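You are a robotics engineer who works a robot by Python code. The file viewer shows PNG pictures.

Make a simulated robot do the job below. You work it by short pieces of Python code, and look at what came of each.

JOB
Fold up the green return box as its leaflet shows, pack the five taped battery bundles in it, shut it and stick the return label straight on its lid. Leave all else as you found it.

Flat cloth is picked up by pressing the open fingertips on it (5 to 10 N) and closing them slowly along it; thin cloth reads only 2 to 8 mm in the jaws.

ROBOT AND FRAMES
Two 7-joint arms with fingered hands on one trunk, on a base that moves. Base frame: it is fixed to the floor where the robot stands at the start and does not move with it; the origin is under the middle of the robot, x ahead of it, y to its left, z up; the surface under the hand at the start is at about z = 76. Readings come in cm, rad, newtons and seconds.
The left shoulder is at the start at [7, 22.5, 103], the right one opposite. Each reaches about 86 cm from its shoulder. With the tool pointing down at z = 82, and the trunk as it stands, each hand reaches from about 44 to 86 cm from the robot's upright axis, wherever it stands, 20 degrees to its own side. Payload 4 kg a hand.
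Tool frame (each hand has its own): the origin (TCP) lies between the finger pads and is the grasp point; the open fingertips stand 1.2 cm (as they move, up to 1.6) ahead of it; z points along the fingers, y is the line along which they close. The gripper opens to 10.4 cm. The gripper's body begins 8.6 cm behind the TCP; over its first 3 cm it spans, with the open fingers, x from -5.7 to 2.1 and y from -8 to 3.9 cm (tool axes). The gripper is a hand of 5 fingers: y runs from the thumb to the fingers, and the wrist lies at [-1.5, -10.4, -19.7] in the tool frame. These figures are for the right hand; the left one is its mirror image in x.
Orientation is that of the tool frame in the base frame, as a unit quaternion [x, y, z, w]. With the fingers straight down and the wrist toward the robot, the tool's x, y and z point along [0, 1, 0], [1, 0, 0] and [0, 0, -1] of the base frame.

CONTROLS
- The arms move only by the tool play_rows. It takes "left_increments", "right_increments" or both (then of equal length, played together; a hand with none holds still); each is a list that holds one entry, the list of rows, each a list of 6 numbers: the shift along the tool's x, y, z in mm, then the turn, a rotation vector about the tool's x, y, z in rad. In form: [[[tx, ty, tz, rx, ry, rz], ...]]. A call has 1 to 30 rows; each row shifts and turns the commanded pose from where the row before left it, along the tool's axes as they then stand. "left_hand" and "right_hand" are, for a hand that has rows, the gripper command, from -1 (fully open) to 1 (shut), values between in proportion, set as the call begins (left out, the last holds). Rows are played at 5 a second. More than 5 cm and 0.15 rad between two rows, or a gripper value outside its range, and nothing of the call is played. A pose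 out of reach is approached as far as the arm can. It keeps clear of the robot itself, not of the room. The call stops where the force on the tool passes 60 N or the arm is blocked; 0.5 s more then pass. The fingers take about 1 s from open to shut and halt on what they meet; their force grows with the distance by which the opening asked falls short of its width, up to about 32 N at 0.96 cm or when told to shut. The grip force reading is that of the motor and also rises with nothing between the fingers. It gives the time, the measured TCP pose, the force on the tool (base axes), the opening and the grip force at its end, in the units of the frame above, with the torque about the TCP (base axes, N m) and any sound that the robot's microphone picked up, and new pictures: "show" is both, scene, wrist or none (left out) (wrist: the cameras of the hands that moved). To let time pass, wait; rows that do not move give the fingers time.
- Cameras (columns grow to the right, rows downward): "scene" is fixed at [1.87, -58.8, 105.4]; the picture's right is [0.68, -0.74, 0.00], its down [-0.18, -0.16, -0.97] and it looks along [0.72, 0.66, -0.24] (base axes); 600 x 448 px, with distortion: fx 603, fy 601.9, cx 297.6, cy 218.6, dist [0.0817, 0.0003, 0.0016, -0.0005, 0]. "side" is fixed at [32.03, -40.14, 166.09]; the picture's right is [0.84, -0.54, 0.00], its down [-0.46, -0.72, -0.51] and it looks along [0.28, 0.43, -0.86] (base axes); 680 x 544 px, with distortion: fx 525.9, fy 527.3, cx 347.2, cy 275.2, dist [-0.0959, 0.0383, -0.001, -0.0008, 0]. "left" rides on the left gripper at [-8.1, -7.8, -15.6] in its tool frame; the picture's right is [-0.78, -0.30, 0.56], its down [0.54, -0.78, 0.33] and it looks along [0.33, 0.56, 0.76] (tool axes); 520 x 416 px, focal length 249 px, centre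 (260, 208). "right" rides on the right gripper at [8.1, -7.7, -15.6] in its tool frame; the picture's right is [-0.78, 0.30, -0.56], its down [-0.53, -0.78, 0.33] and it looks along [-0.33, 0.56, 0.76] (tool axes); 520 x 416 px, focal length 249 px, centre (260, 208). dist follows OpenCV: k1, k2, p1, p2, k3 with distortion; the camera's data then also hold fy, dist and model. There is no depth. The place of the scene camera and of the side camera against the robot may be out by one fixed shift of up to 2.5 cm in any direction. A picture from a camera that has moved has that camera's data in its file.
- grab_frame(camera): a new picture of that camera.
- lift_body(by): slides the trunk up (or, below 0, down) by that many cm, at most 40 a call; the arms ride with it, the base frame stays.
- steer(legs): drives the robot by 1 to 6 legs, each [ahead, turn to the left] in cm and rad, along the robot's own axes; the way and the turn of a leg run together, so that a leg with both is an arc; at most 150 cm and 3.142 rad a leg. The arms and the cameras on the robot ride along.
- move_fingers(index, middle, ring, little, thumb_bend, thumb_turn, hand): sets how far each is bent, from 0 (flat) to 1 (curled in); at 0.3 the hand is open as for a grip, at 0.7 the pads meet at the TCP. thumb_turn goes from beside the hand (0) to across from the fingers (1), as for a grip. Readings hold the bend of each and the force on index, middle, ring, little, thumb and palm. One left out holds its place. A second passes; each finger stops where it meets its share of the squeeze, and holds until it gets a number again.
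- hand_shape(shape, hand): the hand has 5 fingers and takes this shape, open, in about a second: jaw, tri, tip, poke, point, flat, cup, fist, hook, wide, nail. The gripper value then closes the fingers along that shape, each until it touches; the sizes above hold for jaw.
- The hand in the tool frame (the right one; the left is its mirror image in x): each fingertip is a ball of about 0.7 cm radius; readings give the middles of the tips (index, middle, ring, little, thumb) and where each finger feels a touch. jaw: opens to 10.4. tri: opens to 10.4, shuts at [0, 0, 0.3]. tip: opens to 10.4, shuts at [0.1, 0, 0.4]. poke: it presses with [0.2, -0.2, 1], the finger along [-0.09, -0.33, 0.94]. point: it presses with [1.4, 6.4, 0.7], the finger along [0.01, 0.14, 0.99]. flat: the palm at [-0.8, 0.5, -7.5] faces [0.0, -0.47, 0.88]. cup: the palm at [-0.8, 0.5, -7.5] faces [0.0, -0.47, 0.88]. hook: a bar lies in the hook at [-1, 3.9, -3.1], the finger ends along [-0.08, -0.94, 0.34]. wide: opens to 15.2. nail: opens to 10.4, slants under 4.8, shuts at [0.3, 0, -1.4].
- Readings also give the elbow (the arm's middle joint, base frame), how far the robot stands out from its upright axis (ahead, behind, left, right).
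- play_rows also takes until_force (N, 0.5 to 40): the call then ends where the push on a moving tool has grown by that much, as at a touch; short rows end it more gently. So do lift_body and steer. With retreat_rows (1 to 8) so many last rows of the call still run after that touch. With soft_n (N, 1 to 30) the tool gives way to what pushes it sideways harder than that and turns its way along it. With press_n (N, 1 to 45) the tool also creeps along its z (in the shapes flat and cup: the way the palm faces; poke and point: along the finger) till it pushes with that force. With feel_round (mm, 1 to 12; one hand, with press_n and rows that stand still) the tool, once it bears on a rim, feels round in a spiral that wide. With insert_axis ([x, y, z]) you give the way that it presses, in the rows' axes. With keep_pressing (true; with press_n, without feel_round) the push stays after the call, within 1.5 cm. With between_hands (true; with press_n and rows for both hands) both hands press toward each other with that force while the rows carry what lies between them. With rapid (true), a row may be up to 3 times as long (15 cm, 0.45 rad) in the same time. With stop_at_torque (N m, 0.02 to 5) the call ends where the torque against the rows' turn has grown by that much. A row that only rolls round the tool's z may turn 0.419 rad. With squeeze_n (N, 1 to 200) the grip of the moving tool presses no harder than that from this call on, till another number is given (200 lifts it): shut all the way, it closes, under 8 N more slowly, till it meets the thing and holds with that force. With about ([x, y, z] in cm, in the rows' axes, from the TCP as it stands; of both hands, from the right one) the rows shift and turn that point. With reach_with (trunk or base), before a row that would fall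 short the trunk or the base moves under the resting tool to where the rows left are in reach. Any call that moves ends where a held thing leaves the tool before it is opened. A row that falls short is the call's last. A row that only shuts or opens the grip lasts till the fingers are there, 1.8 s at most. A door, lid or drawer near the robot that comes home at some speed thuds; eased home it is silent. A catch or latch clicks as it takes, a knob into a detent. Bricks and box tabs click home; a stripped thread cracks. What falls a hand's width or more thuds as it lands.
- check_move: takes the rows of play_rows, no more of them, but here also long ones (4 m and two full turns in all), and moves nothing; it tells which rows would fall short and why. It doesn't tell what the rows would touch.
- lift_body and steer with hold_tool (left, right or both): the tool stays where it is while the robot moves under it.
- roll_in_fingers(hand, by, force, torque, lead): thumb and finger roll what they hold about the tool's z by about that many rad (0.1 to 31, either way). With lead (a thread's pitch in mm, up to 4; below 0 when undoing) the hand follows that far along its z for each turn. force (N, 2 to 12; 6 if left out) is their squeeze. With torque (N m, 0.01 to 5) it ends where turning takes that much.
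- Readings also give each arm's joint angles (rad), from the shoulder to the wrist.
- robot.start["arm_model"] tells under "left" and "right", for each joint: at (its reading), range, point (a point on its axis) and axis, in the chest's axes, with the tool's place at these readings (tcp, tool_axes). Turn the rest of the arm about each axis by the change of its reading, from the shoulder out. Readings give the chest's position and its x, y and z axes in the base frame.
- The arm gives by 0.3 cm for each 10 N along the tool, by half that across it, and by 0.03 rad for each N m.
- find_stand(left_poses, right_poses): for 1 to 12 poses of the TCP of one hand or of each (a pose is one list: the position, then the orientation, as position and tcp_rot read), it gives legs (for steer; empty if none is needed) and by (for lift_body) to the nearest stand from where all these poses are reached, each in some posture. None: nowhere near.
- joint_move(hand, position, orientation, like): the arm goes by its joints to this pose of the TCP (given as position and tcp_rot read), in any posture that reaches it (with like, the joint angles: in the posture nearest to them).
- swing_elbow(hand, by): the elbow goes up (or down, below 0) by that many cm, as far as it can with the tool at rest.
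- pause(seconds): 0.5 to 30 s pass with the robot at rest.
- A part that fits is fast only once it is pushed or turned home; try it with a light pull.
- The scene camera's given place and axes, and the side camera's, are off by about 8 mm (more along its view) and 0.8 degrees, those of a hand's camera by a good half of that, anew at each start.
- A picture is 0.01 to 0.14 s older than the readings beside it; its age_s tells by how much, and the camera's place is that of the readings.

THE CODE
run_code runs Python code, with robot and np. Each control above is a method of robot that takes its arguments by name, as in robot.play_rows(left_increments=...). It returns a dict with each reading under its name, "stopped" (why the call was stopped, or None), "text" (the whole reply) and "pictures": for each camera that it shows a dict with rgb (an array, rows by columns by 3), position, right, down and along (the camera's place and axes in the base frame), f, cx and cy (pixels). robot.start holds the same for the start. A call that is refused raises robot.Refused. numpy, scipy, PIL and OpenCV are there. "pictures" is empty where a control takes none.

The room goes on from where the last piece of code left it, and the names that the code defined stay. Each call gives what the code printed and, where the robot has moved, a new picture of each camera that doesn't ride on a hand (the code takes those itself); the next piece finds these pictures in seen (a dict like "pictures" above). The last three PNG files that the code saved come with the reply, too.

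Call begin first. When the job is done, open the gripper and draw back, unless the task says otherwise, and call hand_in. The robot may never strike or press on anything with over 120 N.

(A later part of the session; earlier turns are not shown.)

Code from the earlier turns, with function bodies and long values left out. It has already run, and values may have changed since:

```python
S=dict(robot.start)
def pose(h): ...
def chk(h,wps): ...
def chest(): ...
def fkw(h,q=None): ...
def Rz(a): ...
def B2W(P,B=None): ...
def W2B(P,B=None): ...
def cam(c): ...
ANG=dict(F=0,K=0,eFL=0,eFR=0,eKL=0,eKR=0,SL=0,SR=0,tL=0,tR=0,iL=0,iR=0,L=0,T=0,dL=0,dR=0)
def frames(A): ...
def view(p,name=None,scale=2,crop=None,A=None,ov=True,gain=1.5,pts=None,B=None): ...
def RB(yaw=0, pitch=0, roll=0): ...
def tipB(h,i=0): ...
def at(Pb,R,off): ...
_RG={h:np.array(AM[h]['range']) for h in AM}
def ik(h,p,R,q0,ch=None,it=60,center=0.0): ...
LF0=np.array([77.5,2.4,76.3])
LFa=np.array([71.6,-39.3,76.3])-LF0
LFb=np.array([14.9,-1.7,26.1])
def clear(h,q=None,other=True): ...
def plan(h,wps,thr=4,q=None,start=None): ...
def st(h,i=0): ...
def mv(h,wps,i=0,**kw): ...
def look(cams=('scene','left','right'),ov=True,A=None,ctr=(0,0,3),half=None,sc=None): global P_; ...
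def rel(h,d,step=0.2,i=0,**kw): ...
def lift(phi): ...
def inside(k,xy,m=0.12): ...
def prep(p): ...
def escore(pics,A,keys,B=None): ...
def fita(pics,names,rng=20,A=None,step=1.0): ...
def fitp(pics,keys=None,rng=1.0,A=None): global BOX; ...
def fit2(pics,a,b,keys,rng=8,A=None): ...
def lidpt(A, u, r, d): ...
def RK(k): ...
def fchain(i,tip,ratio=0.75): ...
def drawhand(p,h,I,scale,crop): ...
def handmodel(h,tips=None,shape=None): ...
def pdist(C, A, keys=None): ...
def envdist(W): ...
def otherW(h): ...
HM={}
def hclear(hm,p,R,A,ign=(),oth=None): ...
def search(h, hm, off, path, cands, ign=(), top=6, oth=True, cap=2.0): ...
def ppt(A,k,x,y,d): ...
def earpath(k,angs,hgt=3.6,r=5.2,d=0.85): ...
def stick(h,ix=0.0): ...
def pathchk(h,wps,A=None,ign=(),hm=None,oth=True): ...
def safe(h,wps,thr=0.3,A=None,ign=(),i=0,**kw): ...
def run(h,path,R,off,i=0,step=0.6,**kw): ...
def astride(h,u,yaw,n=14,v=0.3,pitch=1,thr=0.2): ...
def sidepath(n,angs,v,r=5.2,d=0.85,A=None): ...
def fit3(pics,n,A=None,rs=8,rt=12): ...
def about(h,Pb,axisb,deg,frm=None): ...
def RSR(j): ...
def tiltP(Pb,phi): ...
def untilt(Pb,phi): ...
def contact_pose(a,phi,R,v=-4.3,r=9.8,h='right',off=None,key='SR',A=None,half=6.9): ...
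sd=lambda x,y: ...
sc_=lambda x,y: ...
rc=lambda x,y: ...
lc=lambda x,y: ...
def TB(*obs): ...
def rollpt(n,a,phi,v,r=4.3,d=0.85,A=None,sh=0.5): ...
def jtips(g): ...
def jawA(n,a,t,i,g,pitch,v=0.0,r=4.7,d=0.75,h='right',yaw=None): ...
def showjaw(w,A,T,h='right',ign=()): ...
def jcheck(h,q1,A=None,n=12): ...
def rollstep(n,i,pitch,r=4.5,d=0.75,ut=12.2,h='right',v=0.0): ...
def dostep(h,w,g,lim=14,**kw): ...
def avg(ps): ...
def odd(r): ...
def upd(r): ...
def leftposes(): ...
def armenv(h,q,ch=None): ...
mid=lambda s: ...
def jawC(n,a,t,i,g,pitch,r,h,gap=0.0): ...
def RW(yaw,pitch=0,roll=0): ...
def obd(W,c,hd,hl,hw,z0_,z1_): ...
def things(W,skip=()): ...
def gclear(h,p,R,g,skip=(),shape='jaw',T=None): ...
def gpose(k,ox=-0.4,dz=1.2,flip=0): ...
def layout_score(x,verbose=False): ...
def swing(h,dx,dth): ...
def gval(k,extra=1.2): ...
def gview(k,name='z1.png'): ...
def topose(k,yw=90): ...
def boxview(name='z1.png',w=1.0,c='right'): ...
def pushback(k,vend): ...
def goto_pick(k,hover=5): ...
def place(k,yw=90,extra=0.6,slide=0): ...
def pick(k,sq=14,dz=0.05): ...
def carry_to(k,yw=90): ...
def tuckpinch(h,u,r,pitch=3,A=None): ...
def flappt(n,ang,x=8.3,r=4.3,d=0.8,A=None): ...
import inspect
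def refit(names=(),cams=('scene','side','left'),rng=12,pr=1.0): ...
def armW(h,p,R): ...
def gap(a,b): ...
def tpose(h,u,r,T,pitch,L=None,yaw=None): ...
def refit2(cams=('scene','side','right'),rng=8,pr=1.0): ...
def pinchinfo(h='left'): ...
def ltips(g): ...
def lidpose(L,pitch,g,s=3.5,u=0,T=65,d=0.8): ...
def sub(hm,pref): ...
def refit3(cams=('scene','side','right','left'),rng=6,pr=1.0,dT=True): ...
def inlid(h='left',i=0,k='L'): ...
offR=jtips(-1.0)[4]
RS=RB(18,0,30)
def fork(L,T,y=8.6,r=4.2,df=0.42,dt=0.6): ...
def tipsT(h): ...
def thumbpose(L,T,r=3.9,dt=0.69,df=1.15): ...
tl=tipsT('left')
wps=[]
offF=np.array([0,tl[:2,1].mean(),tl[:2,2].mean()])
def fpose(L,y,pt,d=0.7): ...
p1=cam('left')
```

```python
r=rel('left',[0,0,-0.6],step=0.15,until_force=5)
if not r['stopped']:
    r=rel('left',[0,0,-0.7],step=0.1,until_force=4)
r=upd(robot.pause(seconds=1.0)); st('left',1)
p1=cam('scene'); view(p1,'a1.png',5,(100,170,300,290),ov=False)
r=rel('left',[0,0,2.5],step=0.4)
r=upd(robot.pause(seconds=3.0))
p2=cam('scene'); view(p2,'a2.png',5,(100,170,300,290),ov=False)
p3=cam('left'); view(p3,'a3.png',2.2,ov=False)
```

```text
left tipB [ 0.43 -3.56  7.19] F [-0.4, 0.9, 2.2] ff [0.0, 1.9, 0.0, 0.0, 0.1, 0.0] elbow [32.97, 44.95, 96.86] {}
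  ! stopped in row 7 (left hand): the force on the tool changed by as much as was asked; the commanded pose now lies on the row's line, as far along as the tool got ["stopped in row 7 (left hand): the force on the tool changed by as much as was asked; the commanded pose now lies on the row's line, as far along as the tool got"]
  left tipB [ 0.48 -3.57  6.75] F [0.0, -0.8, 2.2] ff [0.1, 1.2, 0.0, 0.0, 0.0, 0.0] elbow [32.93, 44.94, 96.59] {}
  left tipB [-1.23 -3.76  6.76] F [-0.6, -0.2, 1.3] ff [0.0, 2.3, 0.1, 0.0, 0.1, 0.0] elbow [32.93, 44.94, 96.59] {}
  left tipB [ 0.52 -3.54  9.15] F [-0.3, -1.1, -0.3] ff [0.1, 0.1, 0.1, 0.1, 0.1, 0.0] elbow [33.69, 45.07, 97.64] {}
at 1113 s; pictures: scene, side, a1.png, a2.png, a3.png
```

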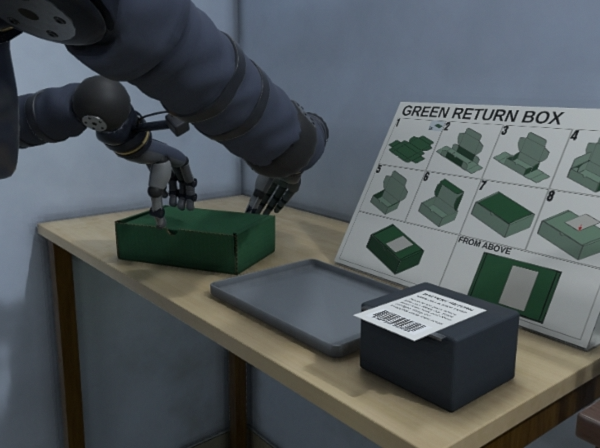

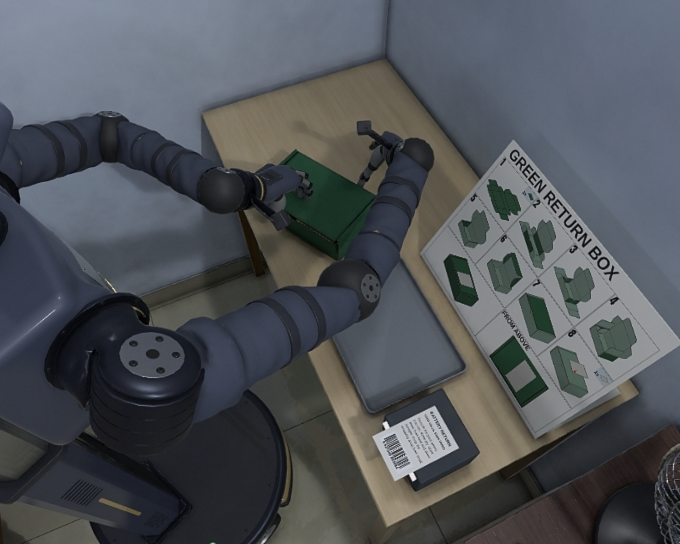

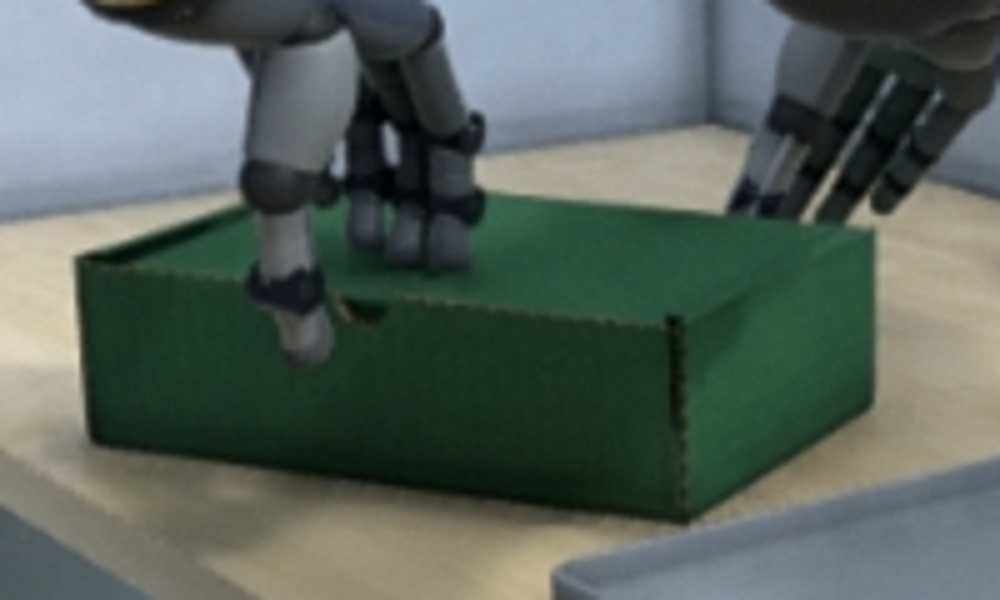

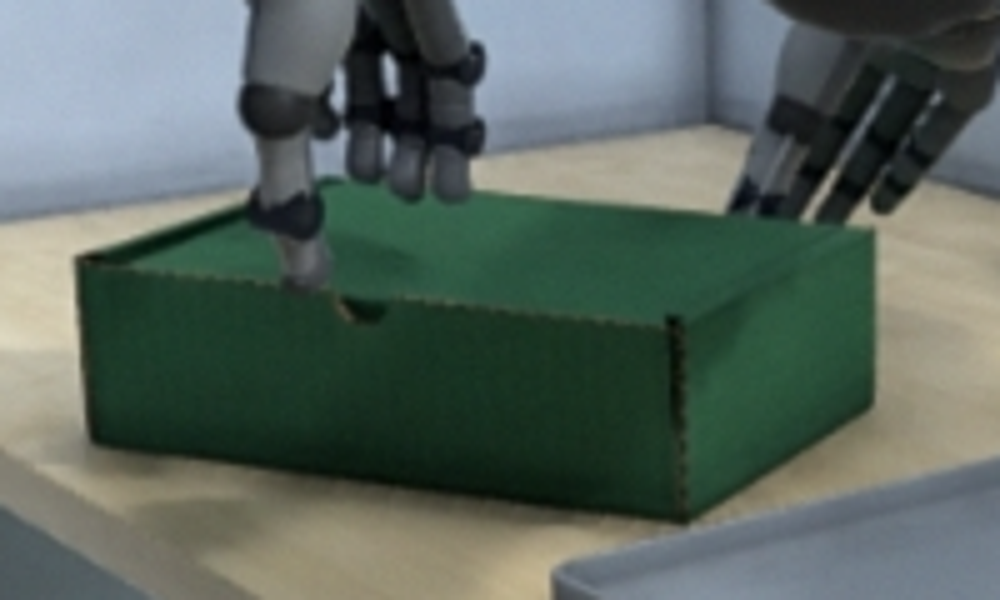

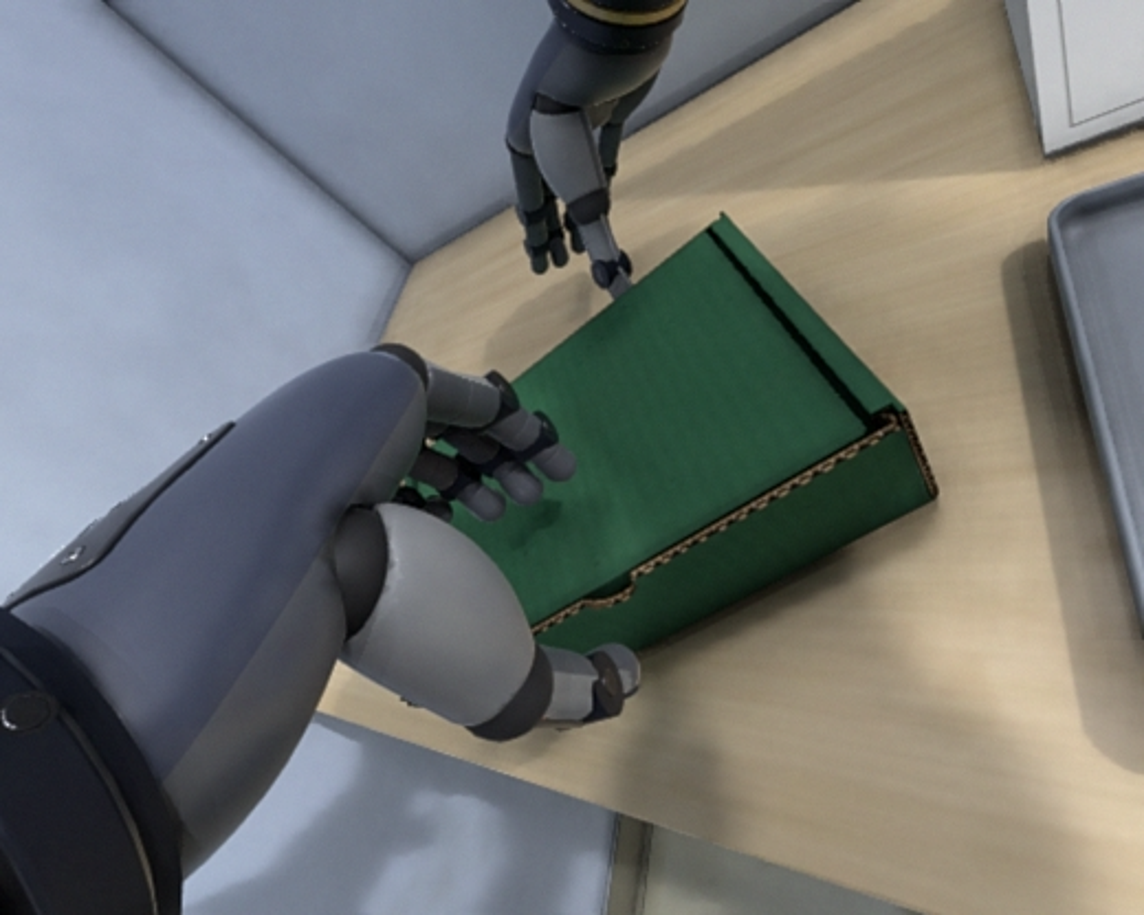

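```python
ANG.update(L=93,T=85,K=89,dL=88,dR=90)
safe('right',[at(np.array([5.5,9.8,4.6]),RS,offR),at(np.array([7,9.8,10]),RS,offR),at(np.array([16.,2,20]),RB(5,10,20),offR)],thr=-0.5,i=4)
p,R=pose('left'); HM['left']=handmodel('left')
safe('left',[(p+[0,0,6],R),(B2W([-12,-2,20]),RB(0,18,-5))],thr=0.3)
pics=[cam(c) for c in ('scene','side','left','right')]
fitp(pics,keys=['base','F','SR','SL','tR','tL','L'],rng=0.4)
look(('scene','side','left'))
print(LF0,LFa,LFb)
```

```text
path [(1.77, 'K', 'thD'), (1.78, 'L', 'thD'), (2.78, 'table', 'ringD'), (3.64, 'dR', 'thP')]
 plan right margin 0.49 err 0.00 {} q [ 0.99  0.67 -0.76  1.66  0.91 -1.15  0.72] elbow [ 52.74 -25.44 101.7 ]
  right tipB [15.85  1.91 19.82] F [0.4, 0.4, 0.0] ff [0.0, 0.0, 0.0, 0.0, 0.0, 0.0] elbow [52.54, -25.3, 100.93] {}
 path [(3.32, 'L', 'ixD'), (3.7, 'F', 'thD'), (4.42, 'T', 'midD'), (7.42, 'dL', 'litD')]
 plan left margin 0.13 err 0.00 {} q [ 1.05  0.71 -1.11  2.22  0.38 -1.59  1.31] elbow [ 26.71  55.05 102.92]
  left tipB [-11.67   1.61  20.72] F [-1.4, 0.3, 0.8] ff [0.0, 0.1, 0.1, 0.0, 0.0, 0.0] elbow [26.3, 55.18, 103.06] {}
  pose [64.95 23.08] 0.3608 moved [-0.16  0.31 -0.15] score 889
[77.5  2.4 76.3] [ -5.9 -41.7   0. ] [14.9 -1.7 26.1]
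at 1119 s; pictures: scene, side, v_scene.png, v_side.png, v_left.png
```

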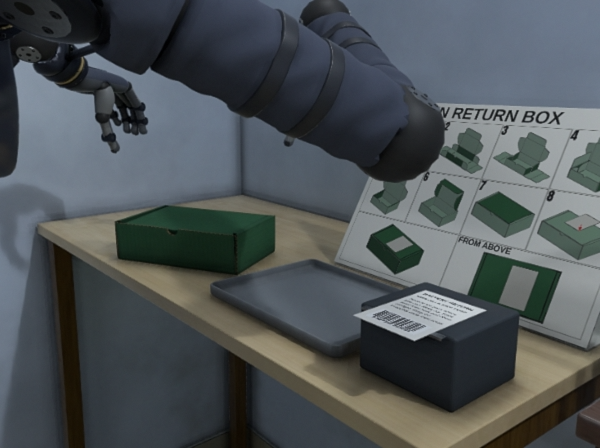

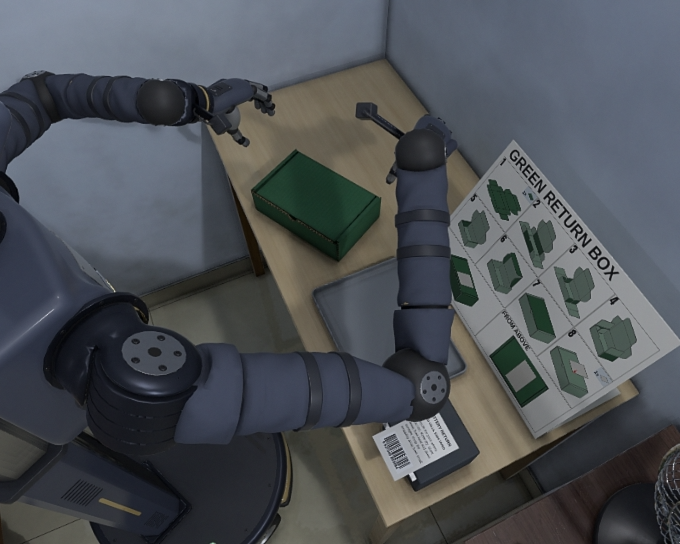

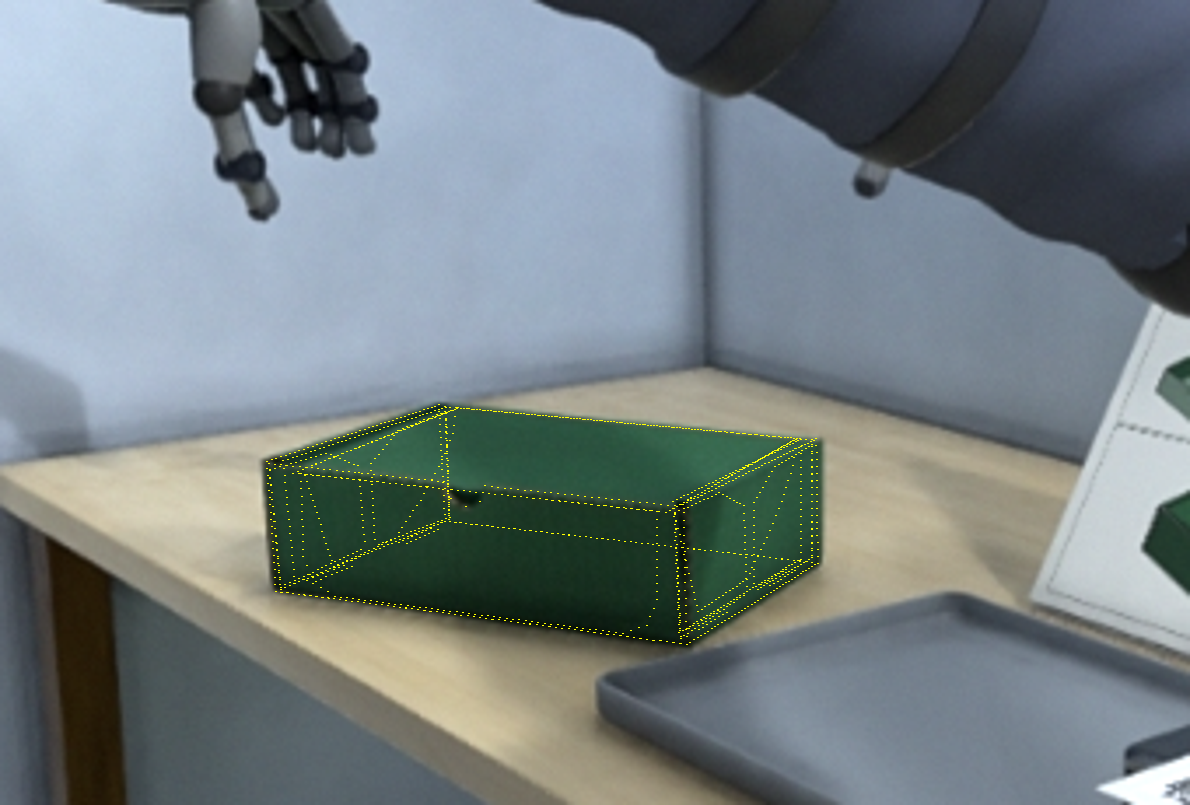

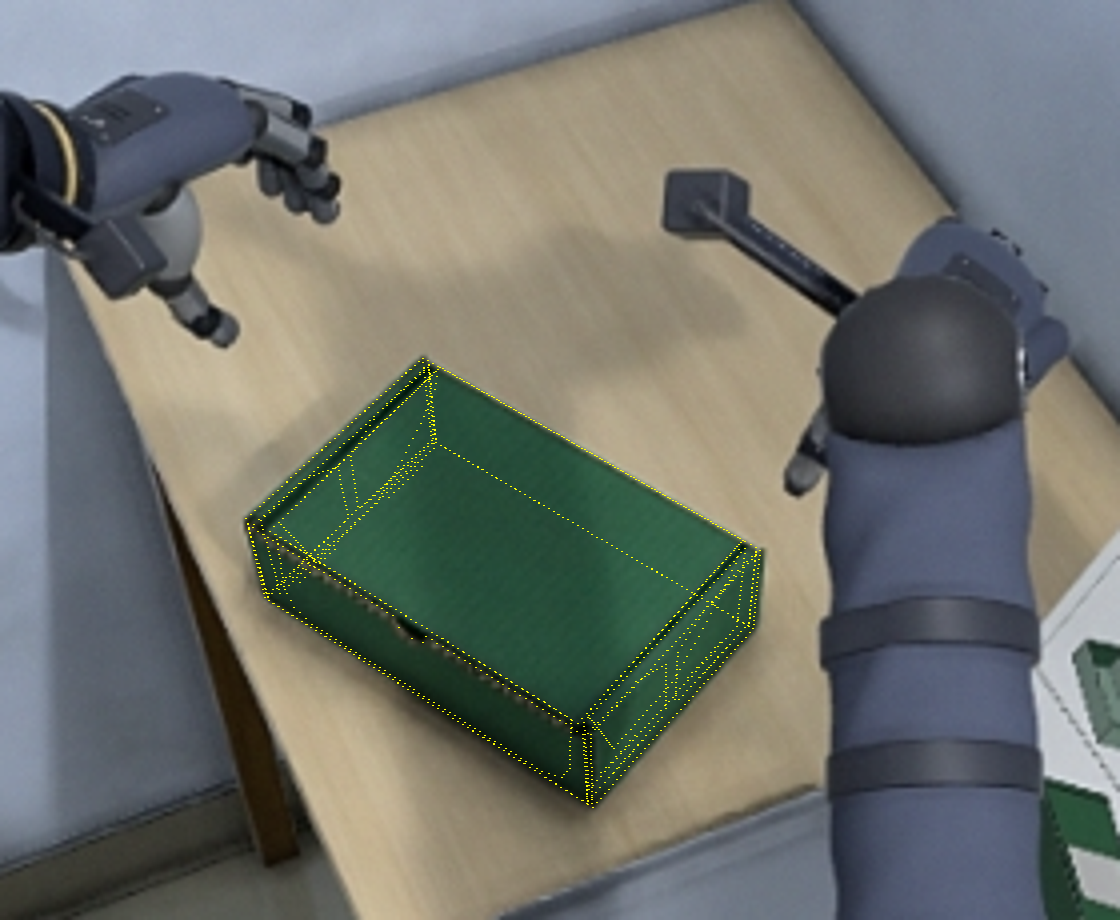

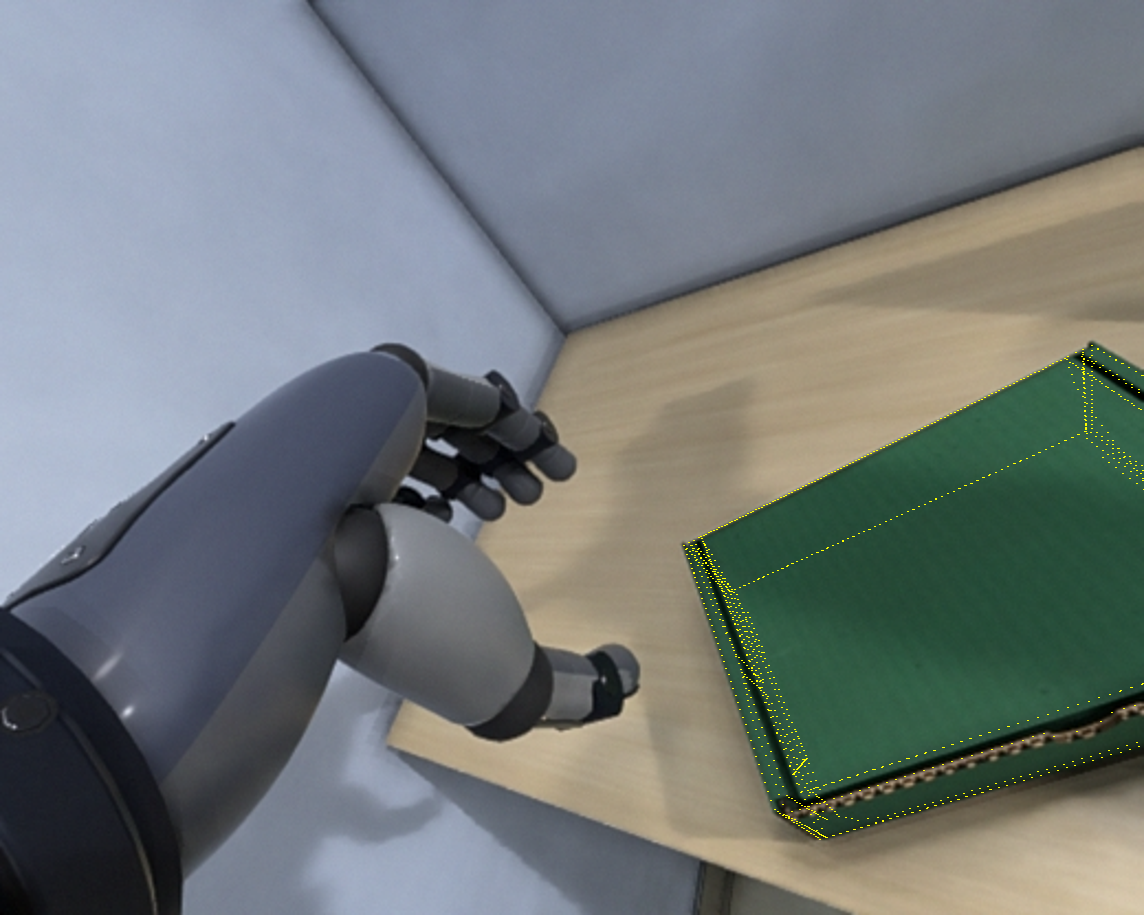

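```python
ps=avg([cam('scene') for _ in range(6)]); pd=avg([cam('side') for _ in range(6)])
view(ps,'a1.png',4.5,(345,170,600,350),ov=False,gain=1.5)
view(ps,'a2.png',6,(345,270,530,420),ov=False,gain=1.3)
view(pd,'a3.png',7,(360,385,490,500),ov=False,gain=1.3)
print(robot.start['arm_model']['right'].keys() if isinstance(robot.start['arm_model']['right'],dict) else '')
print({k:S[k] for k in S if 'chest' in k or 'trunk' in k or 'robot' in k or 'stands' in k})
```

```text
dict_keys(['at', 'range', 'point', 'axis', 'slides', 'tcp', 'tool_axes'])
{'trunk travel left (down, up)': [-64.6, 29.4], 'robot x, y, heading': [11.06, 4.73, 0.307], 'stands out': [73.0, 27.0, 50.4, 49.6], 'chest position': [11.21, 5.14, 115.1], 'chest axes': [[0.9519, 0.3065, -0.0003], [-0.3065, 0.9519, 0.0002], [0.0004, -0.0001, 1.0]]}
at 1119 s; pictures: a1.png, a2.png, a3.png
```

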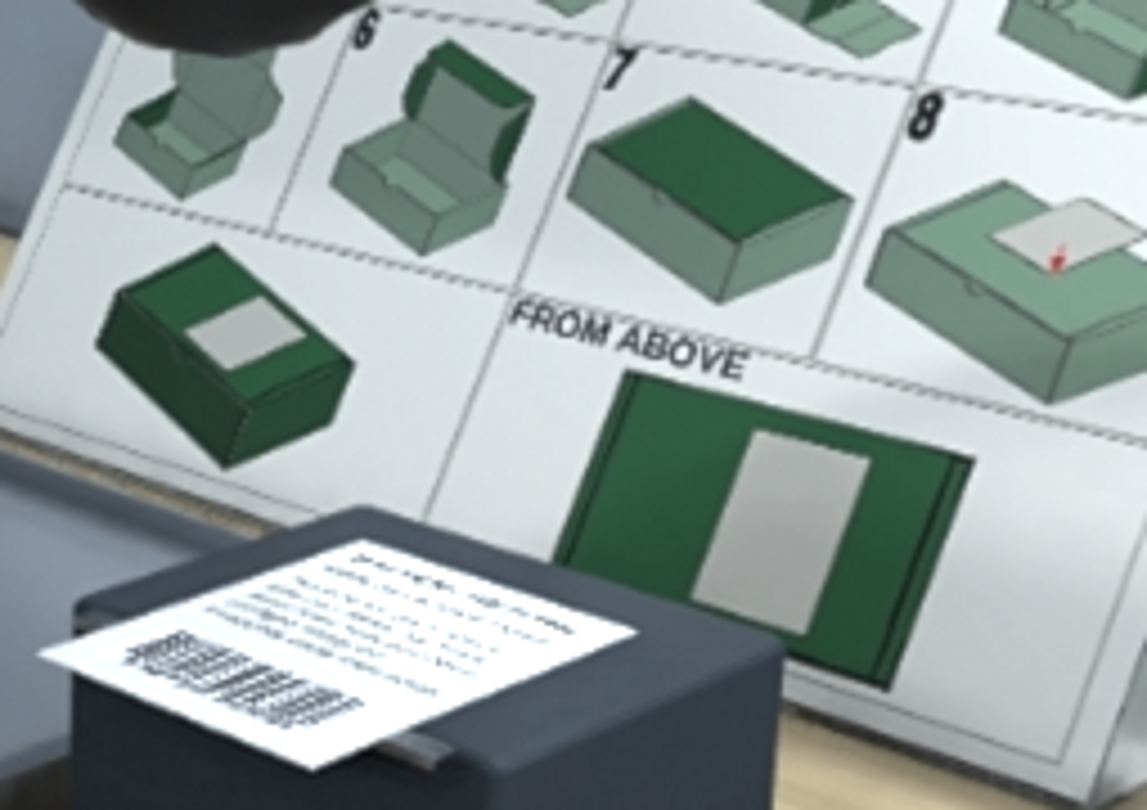

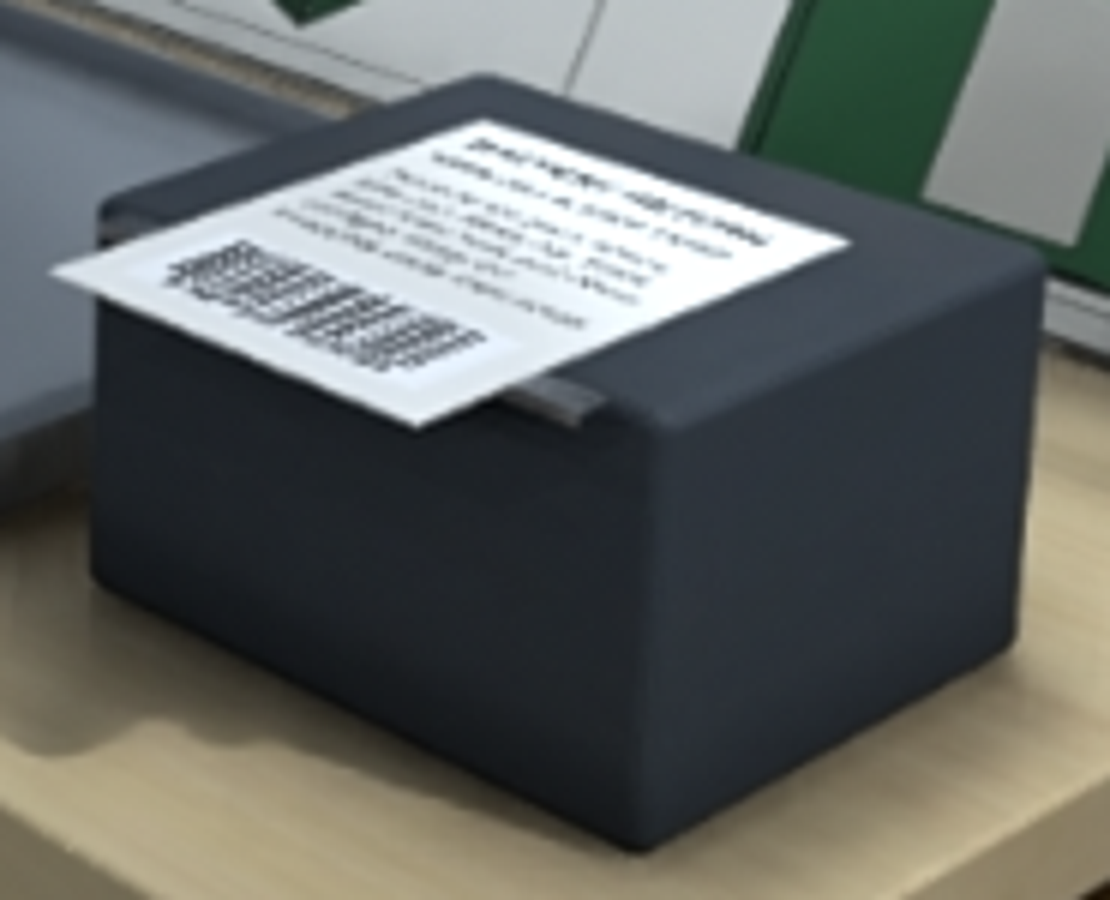

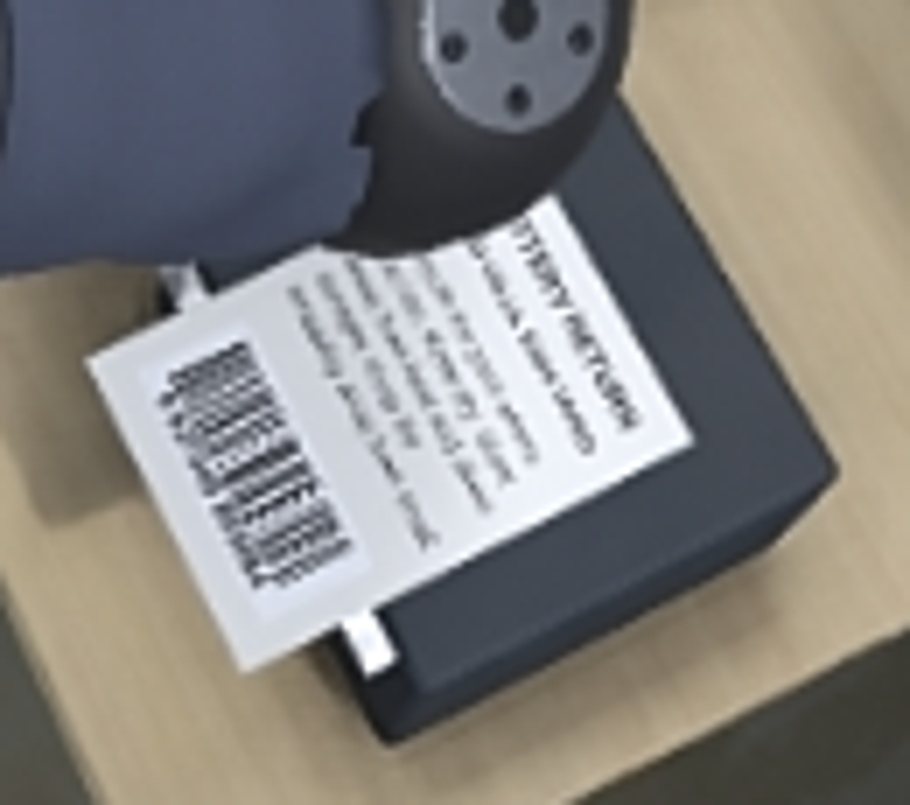

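```python
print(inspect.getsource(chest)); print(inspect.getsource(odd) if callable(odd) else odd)
def chof(x,y,hd,z): return (np.array([x,y,z]),Rz(hd))
pick=(np.array([46.5,-29,84.3]),RW(-8+6,85))
place=(B2W([1.95,-4.2,10]),RB(6,55))
print('shoulder',fkw('right')[2][:2])
qn=np.array([0.68,0.33,-1.19,1.71,-1.15,-1.02,1.66])
for b in [(0,0,0,110),(-6,0,0,110),(-6,0,0,100),(-6,-6,0,110),(-6,-6,0,100),(-3,0,-0.2,105),(-8,-4,0.1,105),(0,4,0.1,105),(0,4,0.1,115),(-10,0,0,105)]:
    row=[]
    for tg in (pick,place):
        q,e,m,pts=ik('right',*tg,qn,chof(*b),it=80,center=0.5)
        row.append('m %.2f e %.1f q %s elbow %s'%(m,e,q.round(1),pts[3].round(0)))
    print(b,*row,sep='\n     ')
```

```text
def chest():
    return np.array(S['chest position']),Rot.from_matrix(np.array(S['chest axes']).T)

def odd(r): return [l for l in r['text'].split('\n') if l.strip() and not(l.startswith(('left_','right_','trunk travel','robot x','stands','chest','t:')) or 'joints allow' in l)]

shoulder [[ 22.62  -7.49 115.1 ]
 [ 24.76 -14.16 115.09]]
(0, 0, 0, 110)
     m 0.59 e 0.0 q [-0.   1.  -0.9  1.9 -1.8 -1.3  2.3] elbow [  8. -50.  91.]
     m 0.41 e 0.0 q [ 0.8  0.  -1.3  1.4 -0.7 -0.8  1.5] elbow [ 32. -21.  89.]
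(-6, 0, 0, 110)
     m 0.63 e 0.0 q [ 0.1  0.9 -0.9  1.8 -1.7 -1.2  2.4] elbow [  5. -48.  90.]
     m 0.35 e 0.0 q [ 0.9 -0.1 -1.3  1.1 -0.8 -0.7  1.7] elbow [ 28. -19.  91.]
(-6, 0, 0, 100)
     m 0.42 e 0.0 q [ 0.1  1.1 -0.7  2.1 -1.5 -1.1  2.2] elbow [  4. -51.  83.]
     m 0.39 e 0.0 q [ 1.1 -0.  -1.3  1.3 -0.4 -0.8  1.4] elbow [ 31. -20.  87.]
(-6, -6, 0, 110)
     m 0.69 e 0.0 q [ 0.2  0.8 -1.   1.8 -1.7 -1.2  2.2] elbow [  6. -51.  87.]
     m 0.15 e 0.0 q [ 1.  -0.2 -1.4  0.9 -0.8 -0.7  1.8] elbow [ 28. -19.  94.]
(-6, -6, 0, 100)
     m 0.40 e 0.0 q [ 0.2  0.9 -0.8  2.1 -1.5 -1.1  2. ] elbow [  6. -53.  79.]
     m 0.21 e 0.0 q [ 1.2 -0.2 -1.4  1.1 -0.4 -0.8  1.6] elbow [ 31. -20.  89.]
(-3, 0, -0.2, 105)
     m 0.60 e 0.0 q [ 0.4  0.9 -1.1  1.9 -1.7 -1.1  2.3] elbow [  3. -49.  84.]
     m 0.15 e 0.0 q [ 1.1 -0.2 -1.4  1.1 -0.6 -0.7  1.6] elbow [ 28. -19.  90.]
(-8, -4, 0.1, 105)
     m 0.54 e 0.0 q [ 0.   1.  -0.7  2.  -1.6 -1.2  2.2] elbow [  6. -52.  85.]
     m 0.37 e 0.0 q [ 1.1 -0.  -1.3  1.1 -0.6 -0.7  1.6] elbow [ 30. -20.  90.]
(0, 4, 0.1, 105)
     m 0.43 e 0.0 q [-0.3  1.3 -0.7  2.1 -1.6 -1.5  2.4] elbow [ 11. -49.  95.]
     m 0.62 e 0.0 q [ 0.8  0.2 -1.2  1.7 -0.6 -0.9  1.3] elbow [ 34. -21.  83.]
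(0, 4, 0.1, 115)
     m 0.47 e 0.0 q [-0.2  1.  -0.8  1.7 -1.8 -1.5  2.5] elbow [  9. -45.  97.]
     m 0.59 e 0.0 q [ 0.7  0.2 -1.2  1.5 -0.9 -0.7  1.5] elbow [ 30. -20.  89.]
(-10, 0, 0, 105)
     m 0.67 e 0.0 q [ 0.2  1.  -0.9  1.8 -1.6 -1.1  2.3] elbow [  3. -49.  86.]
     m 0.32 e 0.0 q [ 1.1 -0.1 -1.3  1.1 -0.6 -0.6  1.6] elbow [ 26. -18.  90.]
at 1119 s; pictures: none, as the robot has not moved
```

```python
r=upd(robot.steer(legs=[[-12,0],[0,-0.2]])); print(r['stopped'],odd(r)); print(S['robot x, y, heading'],S['chest position'])
for h in ('left','right'): print(h,pose(h)[0],S[h+'_elbow'],clear(h))
```

```text
None []
[-0.41, 1.51, 0.115] [-0.31, 1.51, 115.21]
left [51.93 19.75 96.49] [24.7, 47.11, 103.17] {'wall': (16.1, 'elbow'), 'back': (49.7, 'hand'), 'table': (22.4, 'hand'), 'tray': (22.8, 'hand'), 'disp': (39.0, 'cam'), 'leaf': (38.6, 'hand'), 'other': (17.1, 'cam')}
right [66.51 -6.16 97.54] [33.99, -36.47, 101.5] {'wall': (69.7, 'cam'), 'back': (28.7, 'hand'), 'table': (18.6, 'elbow'), 'tray': (18.9, 'hand'), 'disp': (11.3, 'elbow'), 'leaf': (18.0, 'hand'), 'other': (17.1, 'cam')}
at 1121 s; pictures: scene, side
```

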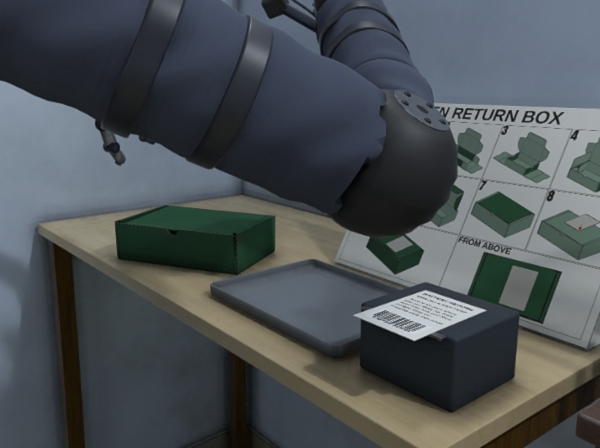

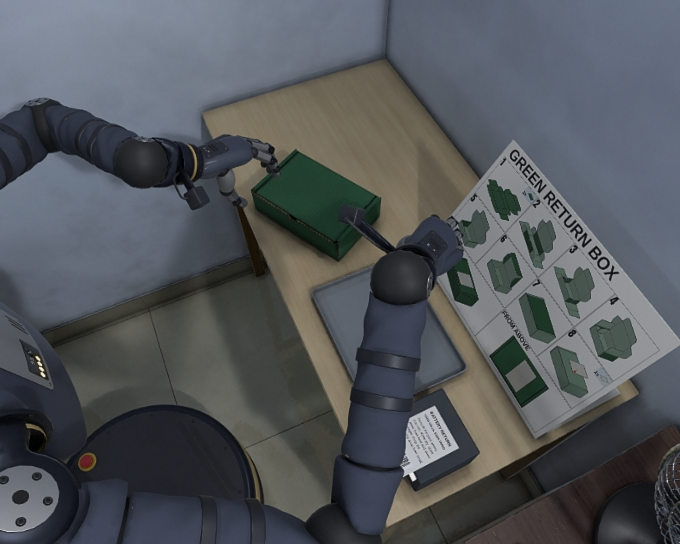

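```python
wps=[(np.array([56,-17,99.]),RW(2,40,5)),(np.array([44,-30,97.]),RW(-2,58,0))]
pathchk('right',wps); plan('right',wps,thr=12); chk('right',wps)
```

```text
 path [(6.73, 'disp', 'thD'), (13.32, 'leaf', 'ringD'), (13.63, 'tray', 'thD'), (14.13, 'other', 'cam')]
 plan right margin 0.00 err 2.07 {} q [-0.34  1.8  -0.73  2.51 -1.06 -1.51  2.32] elbow [ 16.19 -51.93 120.62]
at 1121 s; pictures: scene, side
```

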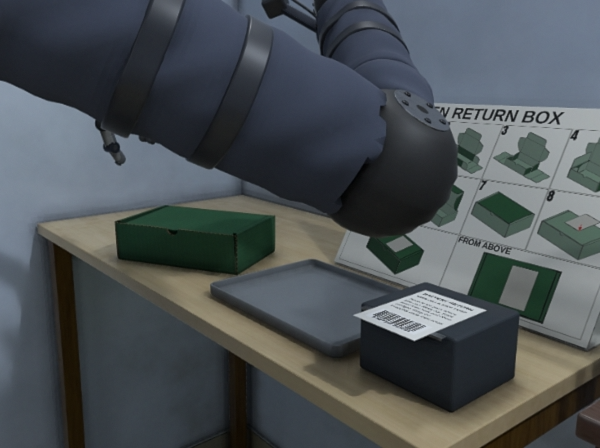

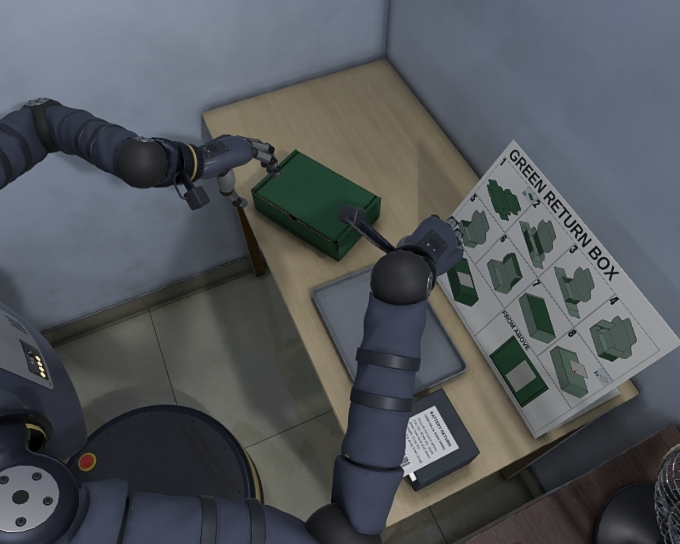

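```python
wps=[(np.array([60,-5,94.]),RW(8,45,5)),(np.array([51,-8,90.]),RW(4,72,0)),(np.array([42,-16,86.5]),RW(0,84,0)),(np.array([39.5,-28,85.5]),RW(-2,85,0))]
pathchk('right',wps)
for k in range(1,5): plan('right',wps[:k],thr=10)
print(chk('right',wps)); print(_RG['right'])
```

```text
path [(2.93, 'disp', 'thD'), (4.18, 'tray', 'thD'), (4.72, 'table', 'thD'), (8.52, 'other', 'cam')]
 plan right margin 0.40 err 0.00 {'other': (8.1, 'cam')} q [ 0.51  0.63 -0.84  2.11 -0.38 -1.09  1.22] elbow [ 25.72 -36.73  91.97]
 plan right margin 0.36 err 0.00 {'tray': (9.0, 'hand'), 'other': (8.1, 'cam')} q [ 0.08  0.65 -0.92  2.06 -1.51 -1.08  1.77] elbow [ 14.69 -38.44  88.3 ]
 plan right margin 0.36 err 0.00 {'tray': (9.0, 'hand'), 'disp': (5.9, 'hand'), 'other': (8.1, 'cam')} q [-0.15  0.81 -0.97  1.96 -1.93 -1.43  2.11] elbow [  9.25 -42.93  91.34]
 plan right margin 0.36 err 0.00 {'tray': (9.0, 'hand'), 'disp': (5.9, 'hand'), 'other': (8.1, 'cam')} q [-0.3   1.07 -0.91  1.9  -1.87 -1.65  2.37] elbow [  8.4  -48.52  98.39]
every row is in reach
right fingertips at the last pose, as now bent (base frame): [[40.2, -27.4, 91.1], [40.2, -29.1, 91.3], [39.8, -30.8, 91.3], [37.9, -32.2, 91.2], [39.1, -27.9, 79.4]]
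[[-1.15  2.97]
 [-0.4   2.57]
 [-2.57  2.57]
 [ 0.03  2.51]
 [-2.86  2.86]
 [-2.01  2.01]
 [-3.    3.  ]]
at 1121 s; pictures: scene, side
```

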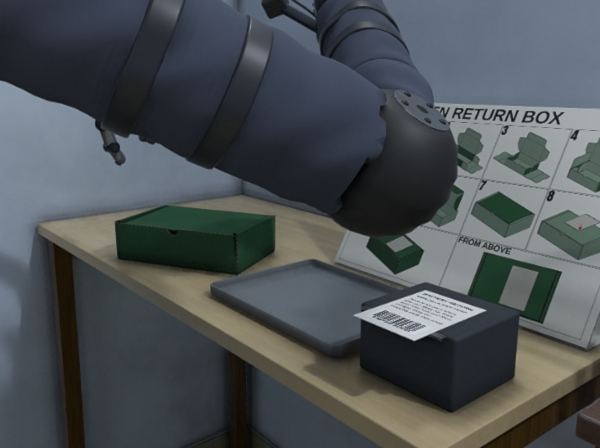

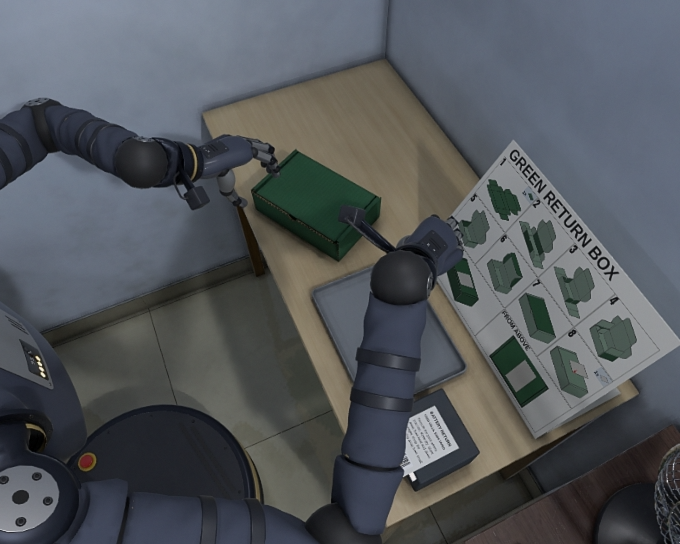

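```python
upd(robot.play_rows(right_increments=[[[0]*6]*3],right_hand=0.3)); HM['right']=handmodel('right')
safe('right',wps[:2],thr=1.5)
print(S['right_joint angles'])
ps=avg([cam('scene') for _ in range(6)]); pd=avg([cam('side') for _ in range(6)]); pr=cam('right')
view(ps,'a1.png',6,(345,270,530,420),ov=False,gain=1.2)
view(pd,'a2.png',8,(360,385,490,500),ov=False,gain=1.2)
view(pr,'a3.png',2.2,ov=False)
```

```text
path [(6.72, 'tray', 'thD'), (8.42, 'other', 'cam'), (10.07, 'table', 'thP'), (10.99, 'disp', 'palm')]
 plan right margin 0.37 err 0.00 {} q [ 0.09  0.65 -0.92  2.06 -1.5  -1.08  1.77] elbow [ 14.79 -38.49  88.28]
  right tipB [ 23.84 -22.86  15.7 ] F [0.1, -0.1, 0.0] ff [0.0, 0.0, 0.1, 0.0, 0.0, 0.0] elbow [14.57, -38.26, 88.01] {}
[0.077, 0.649, -0.915, 2.058, -1.508, -1.075, 1.768]
at 1126 s; pictures: scene, side, a1.png, a2.png, a3.png
```

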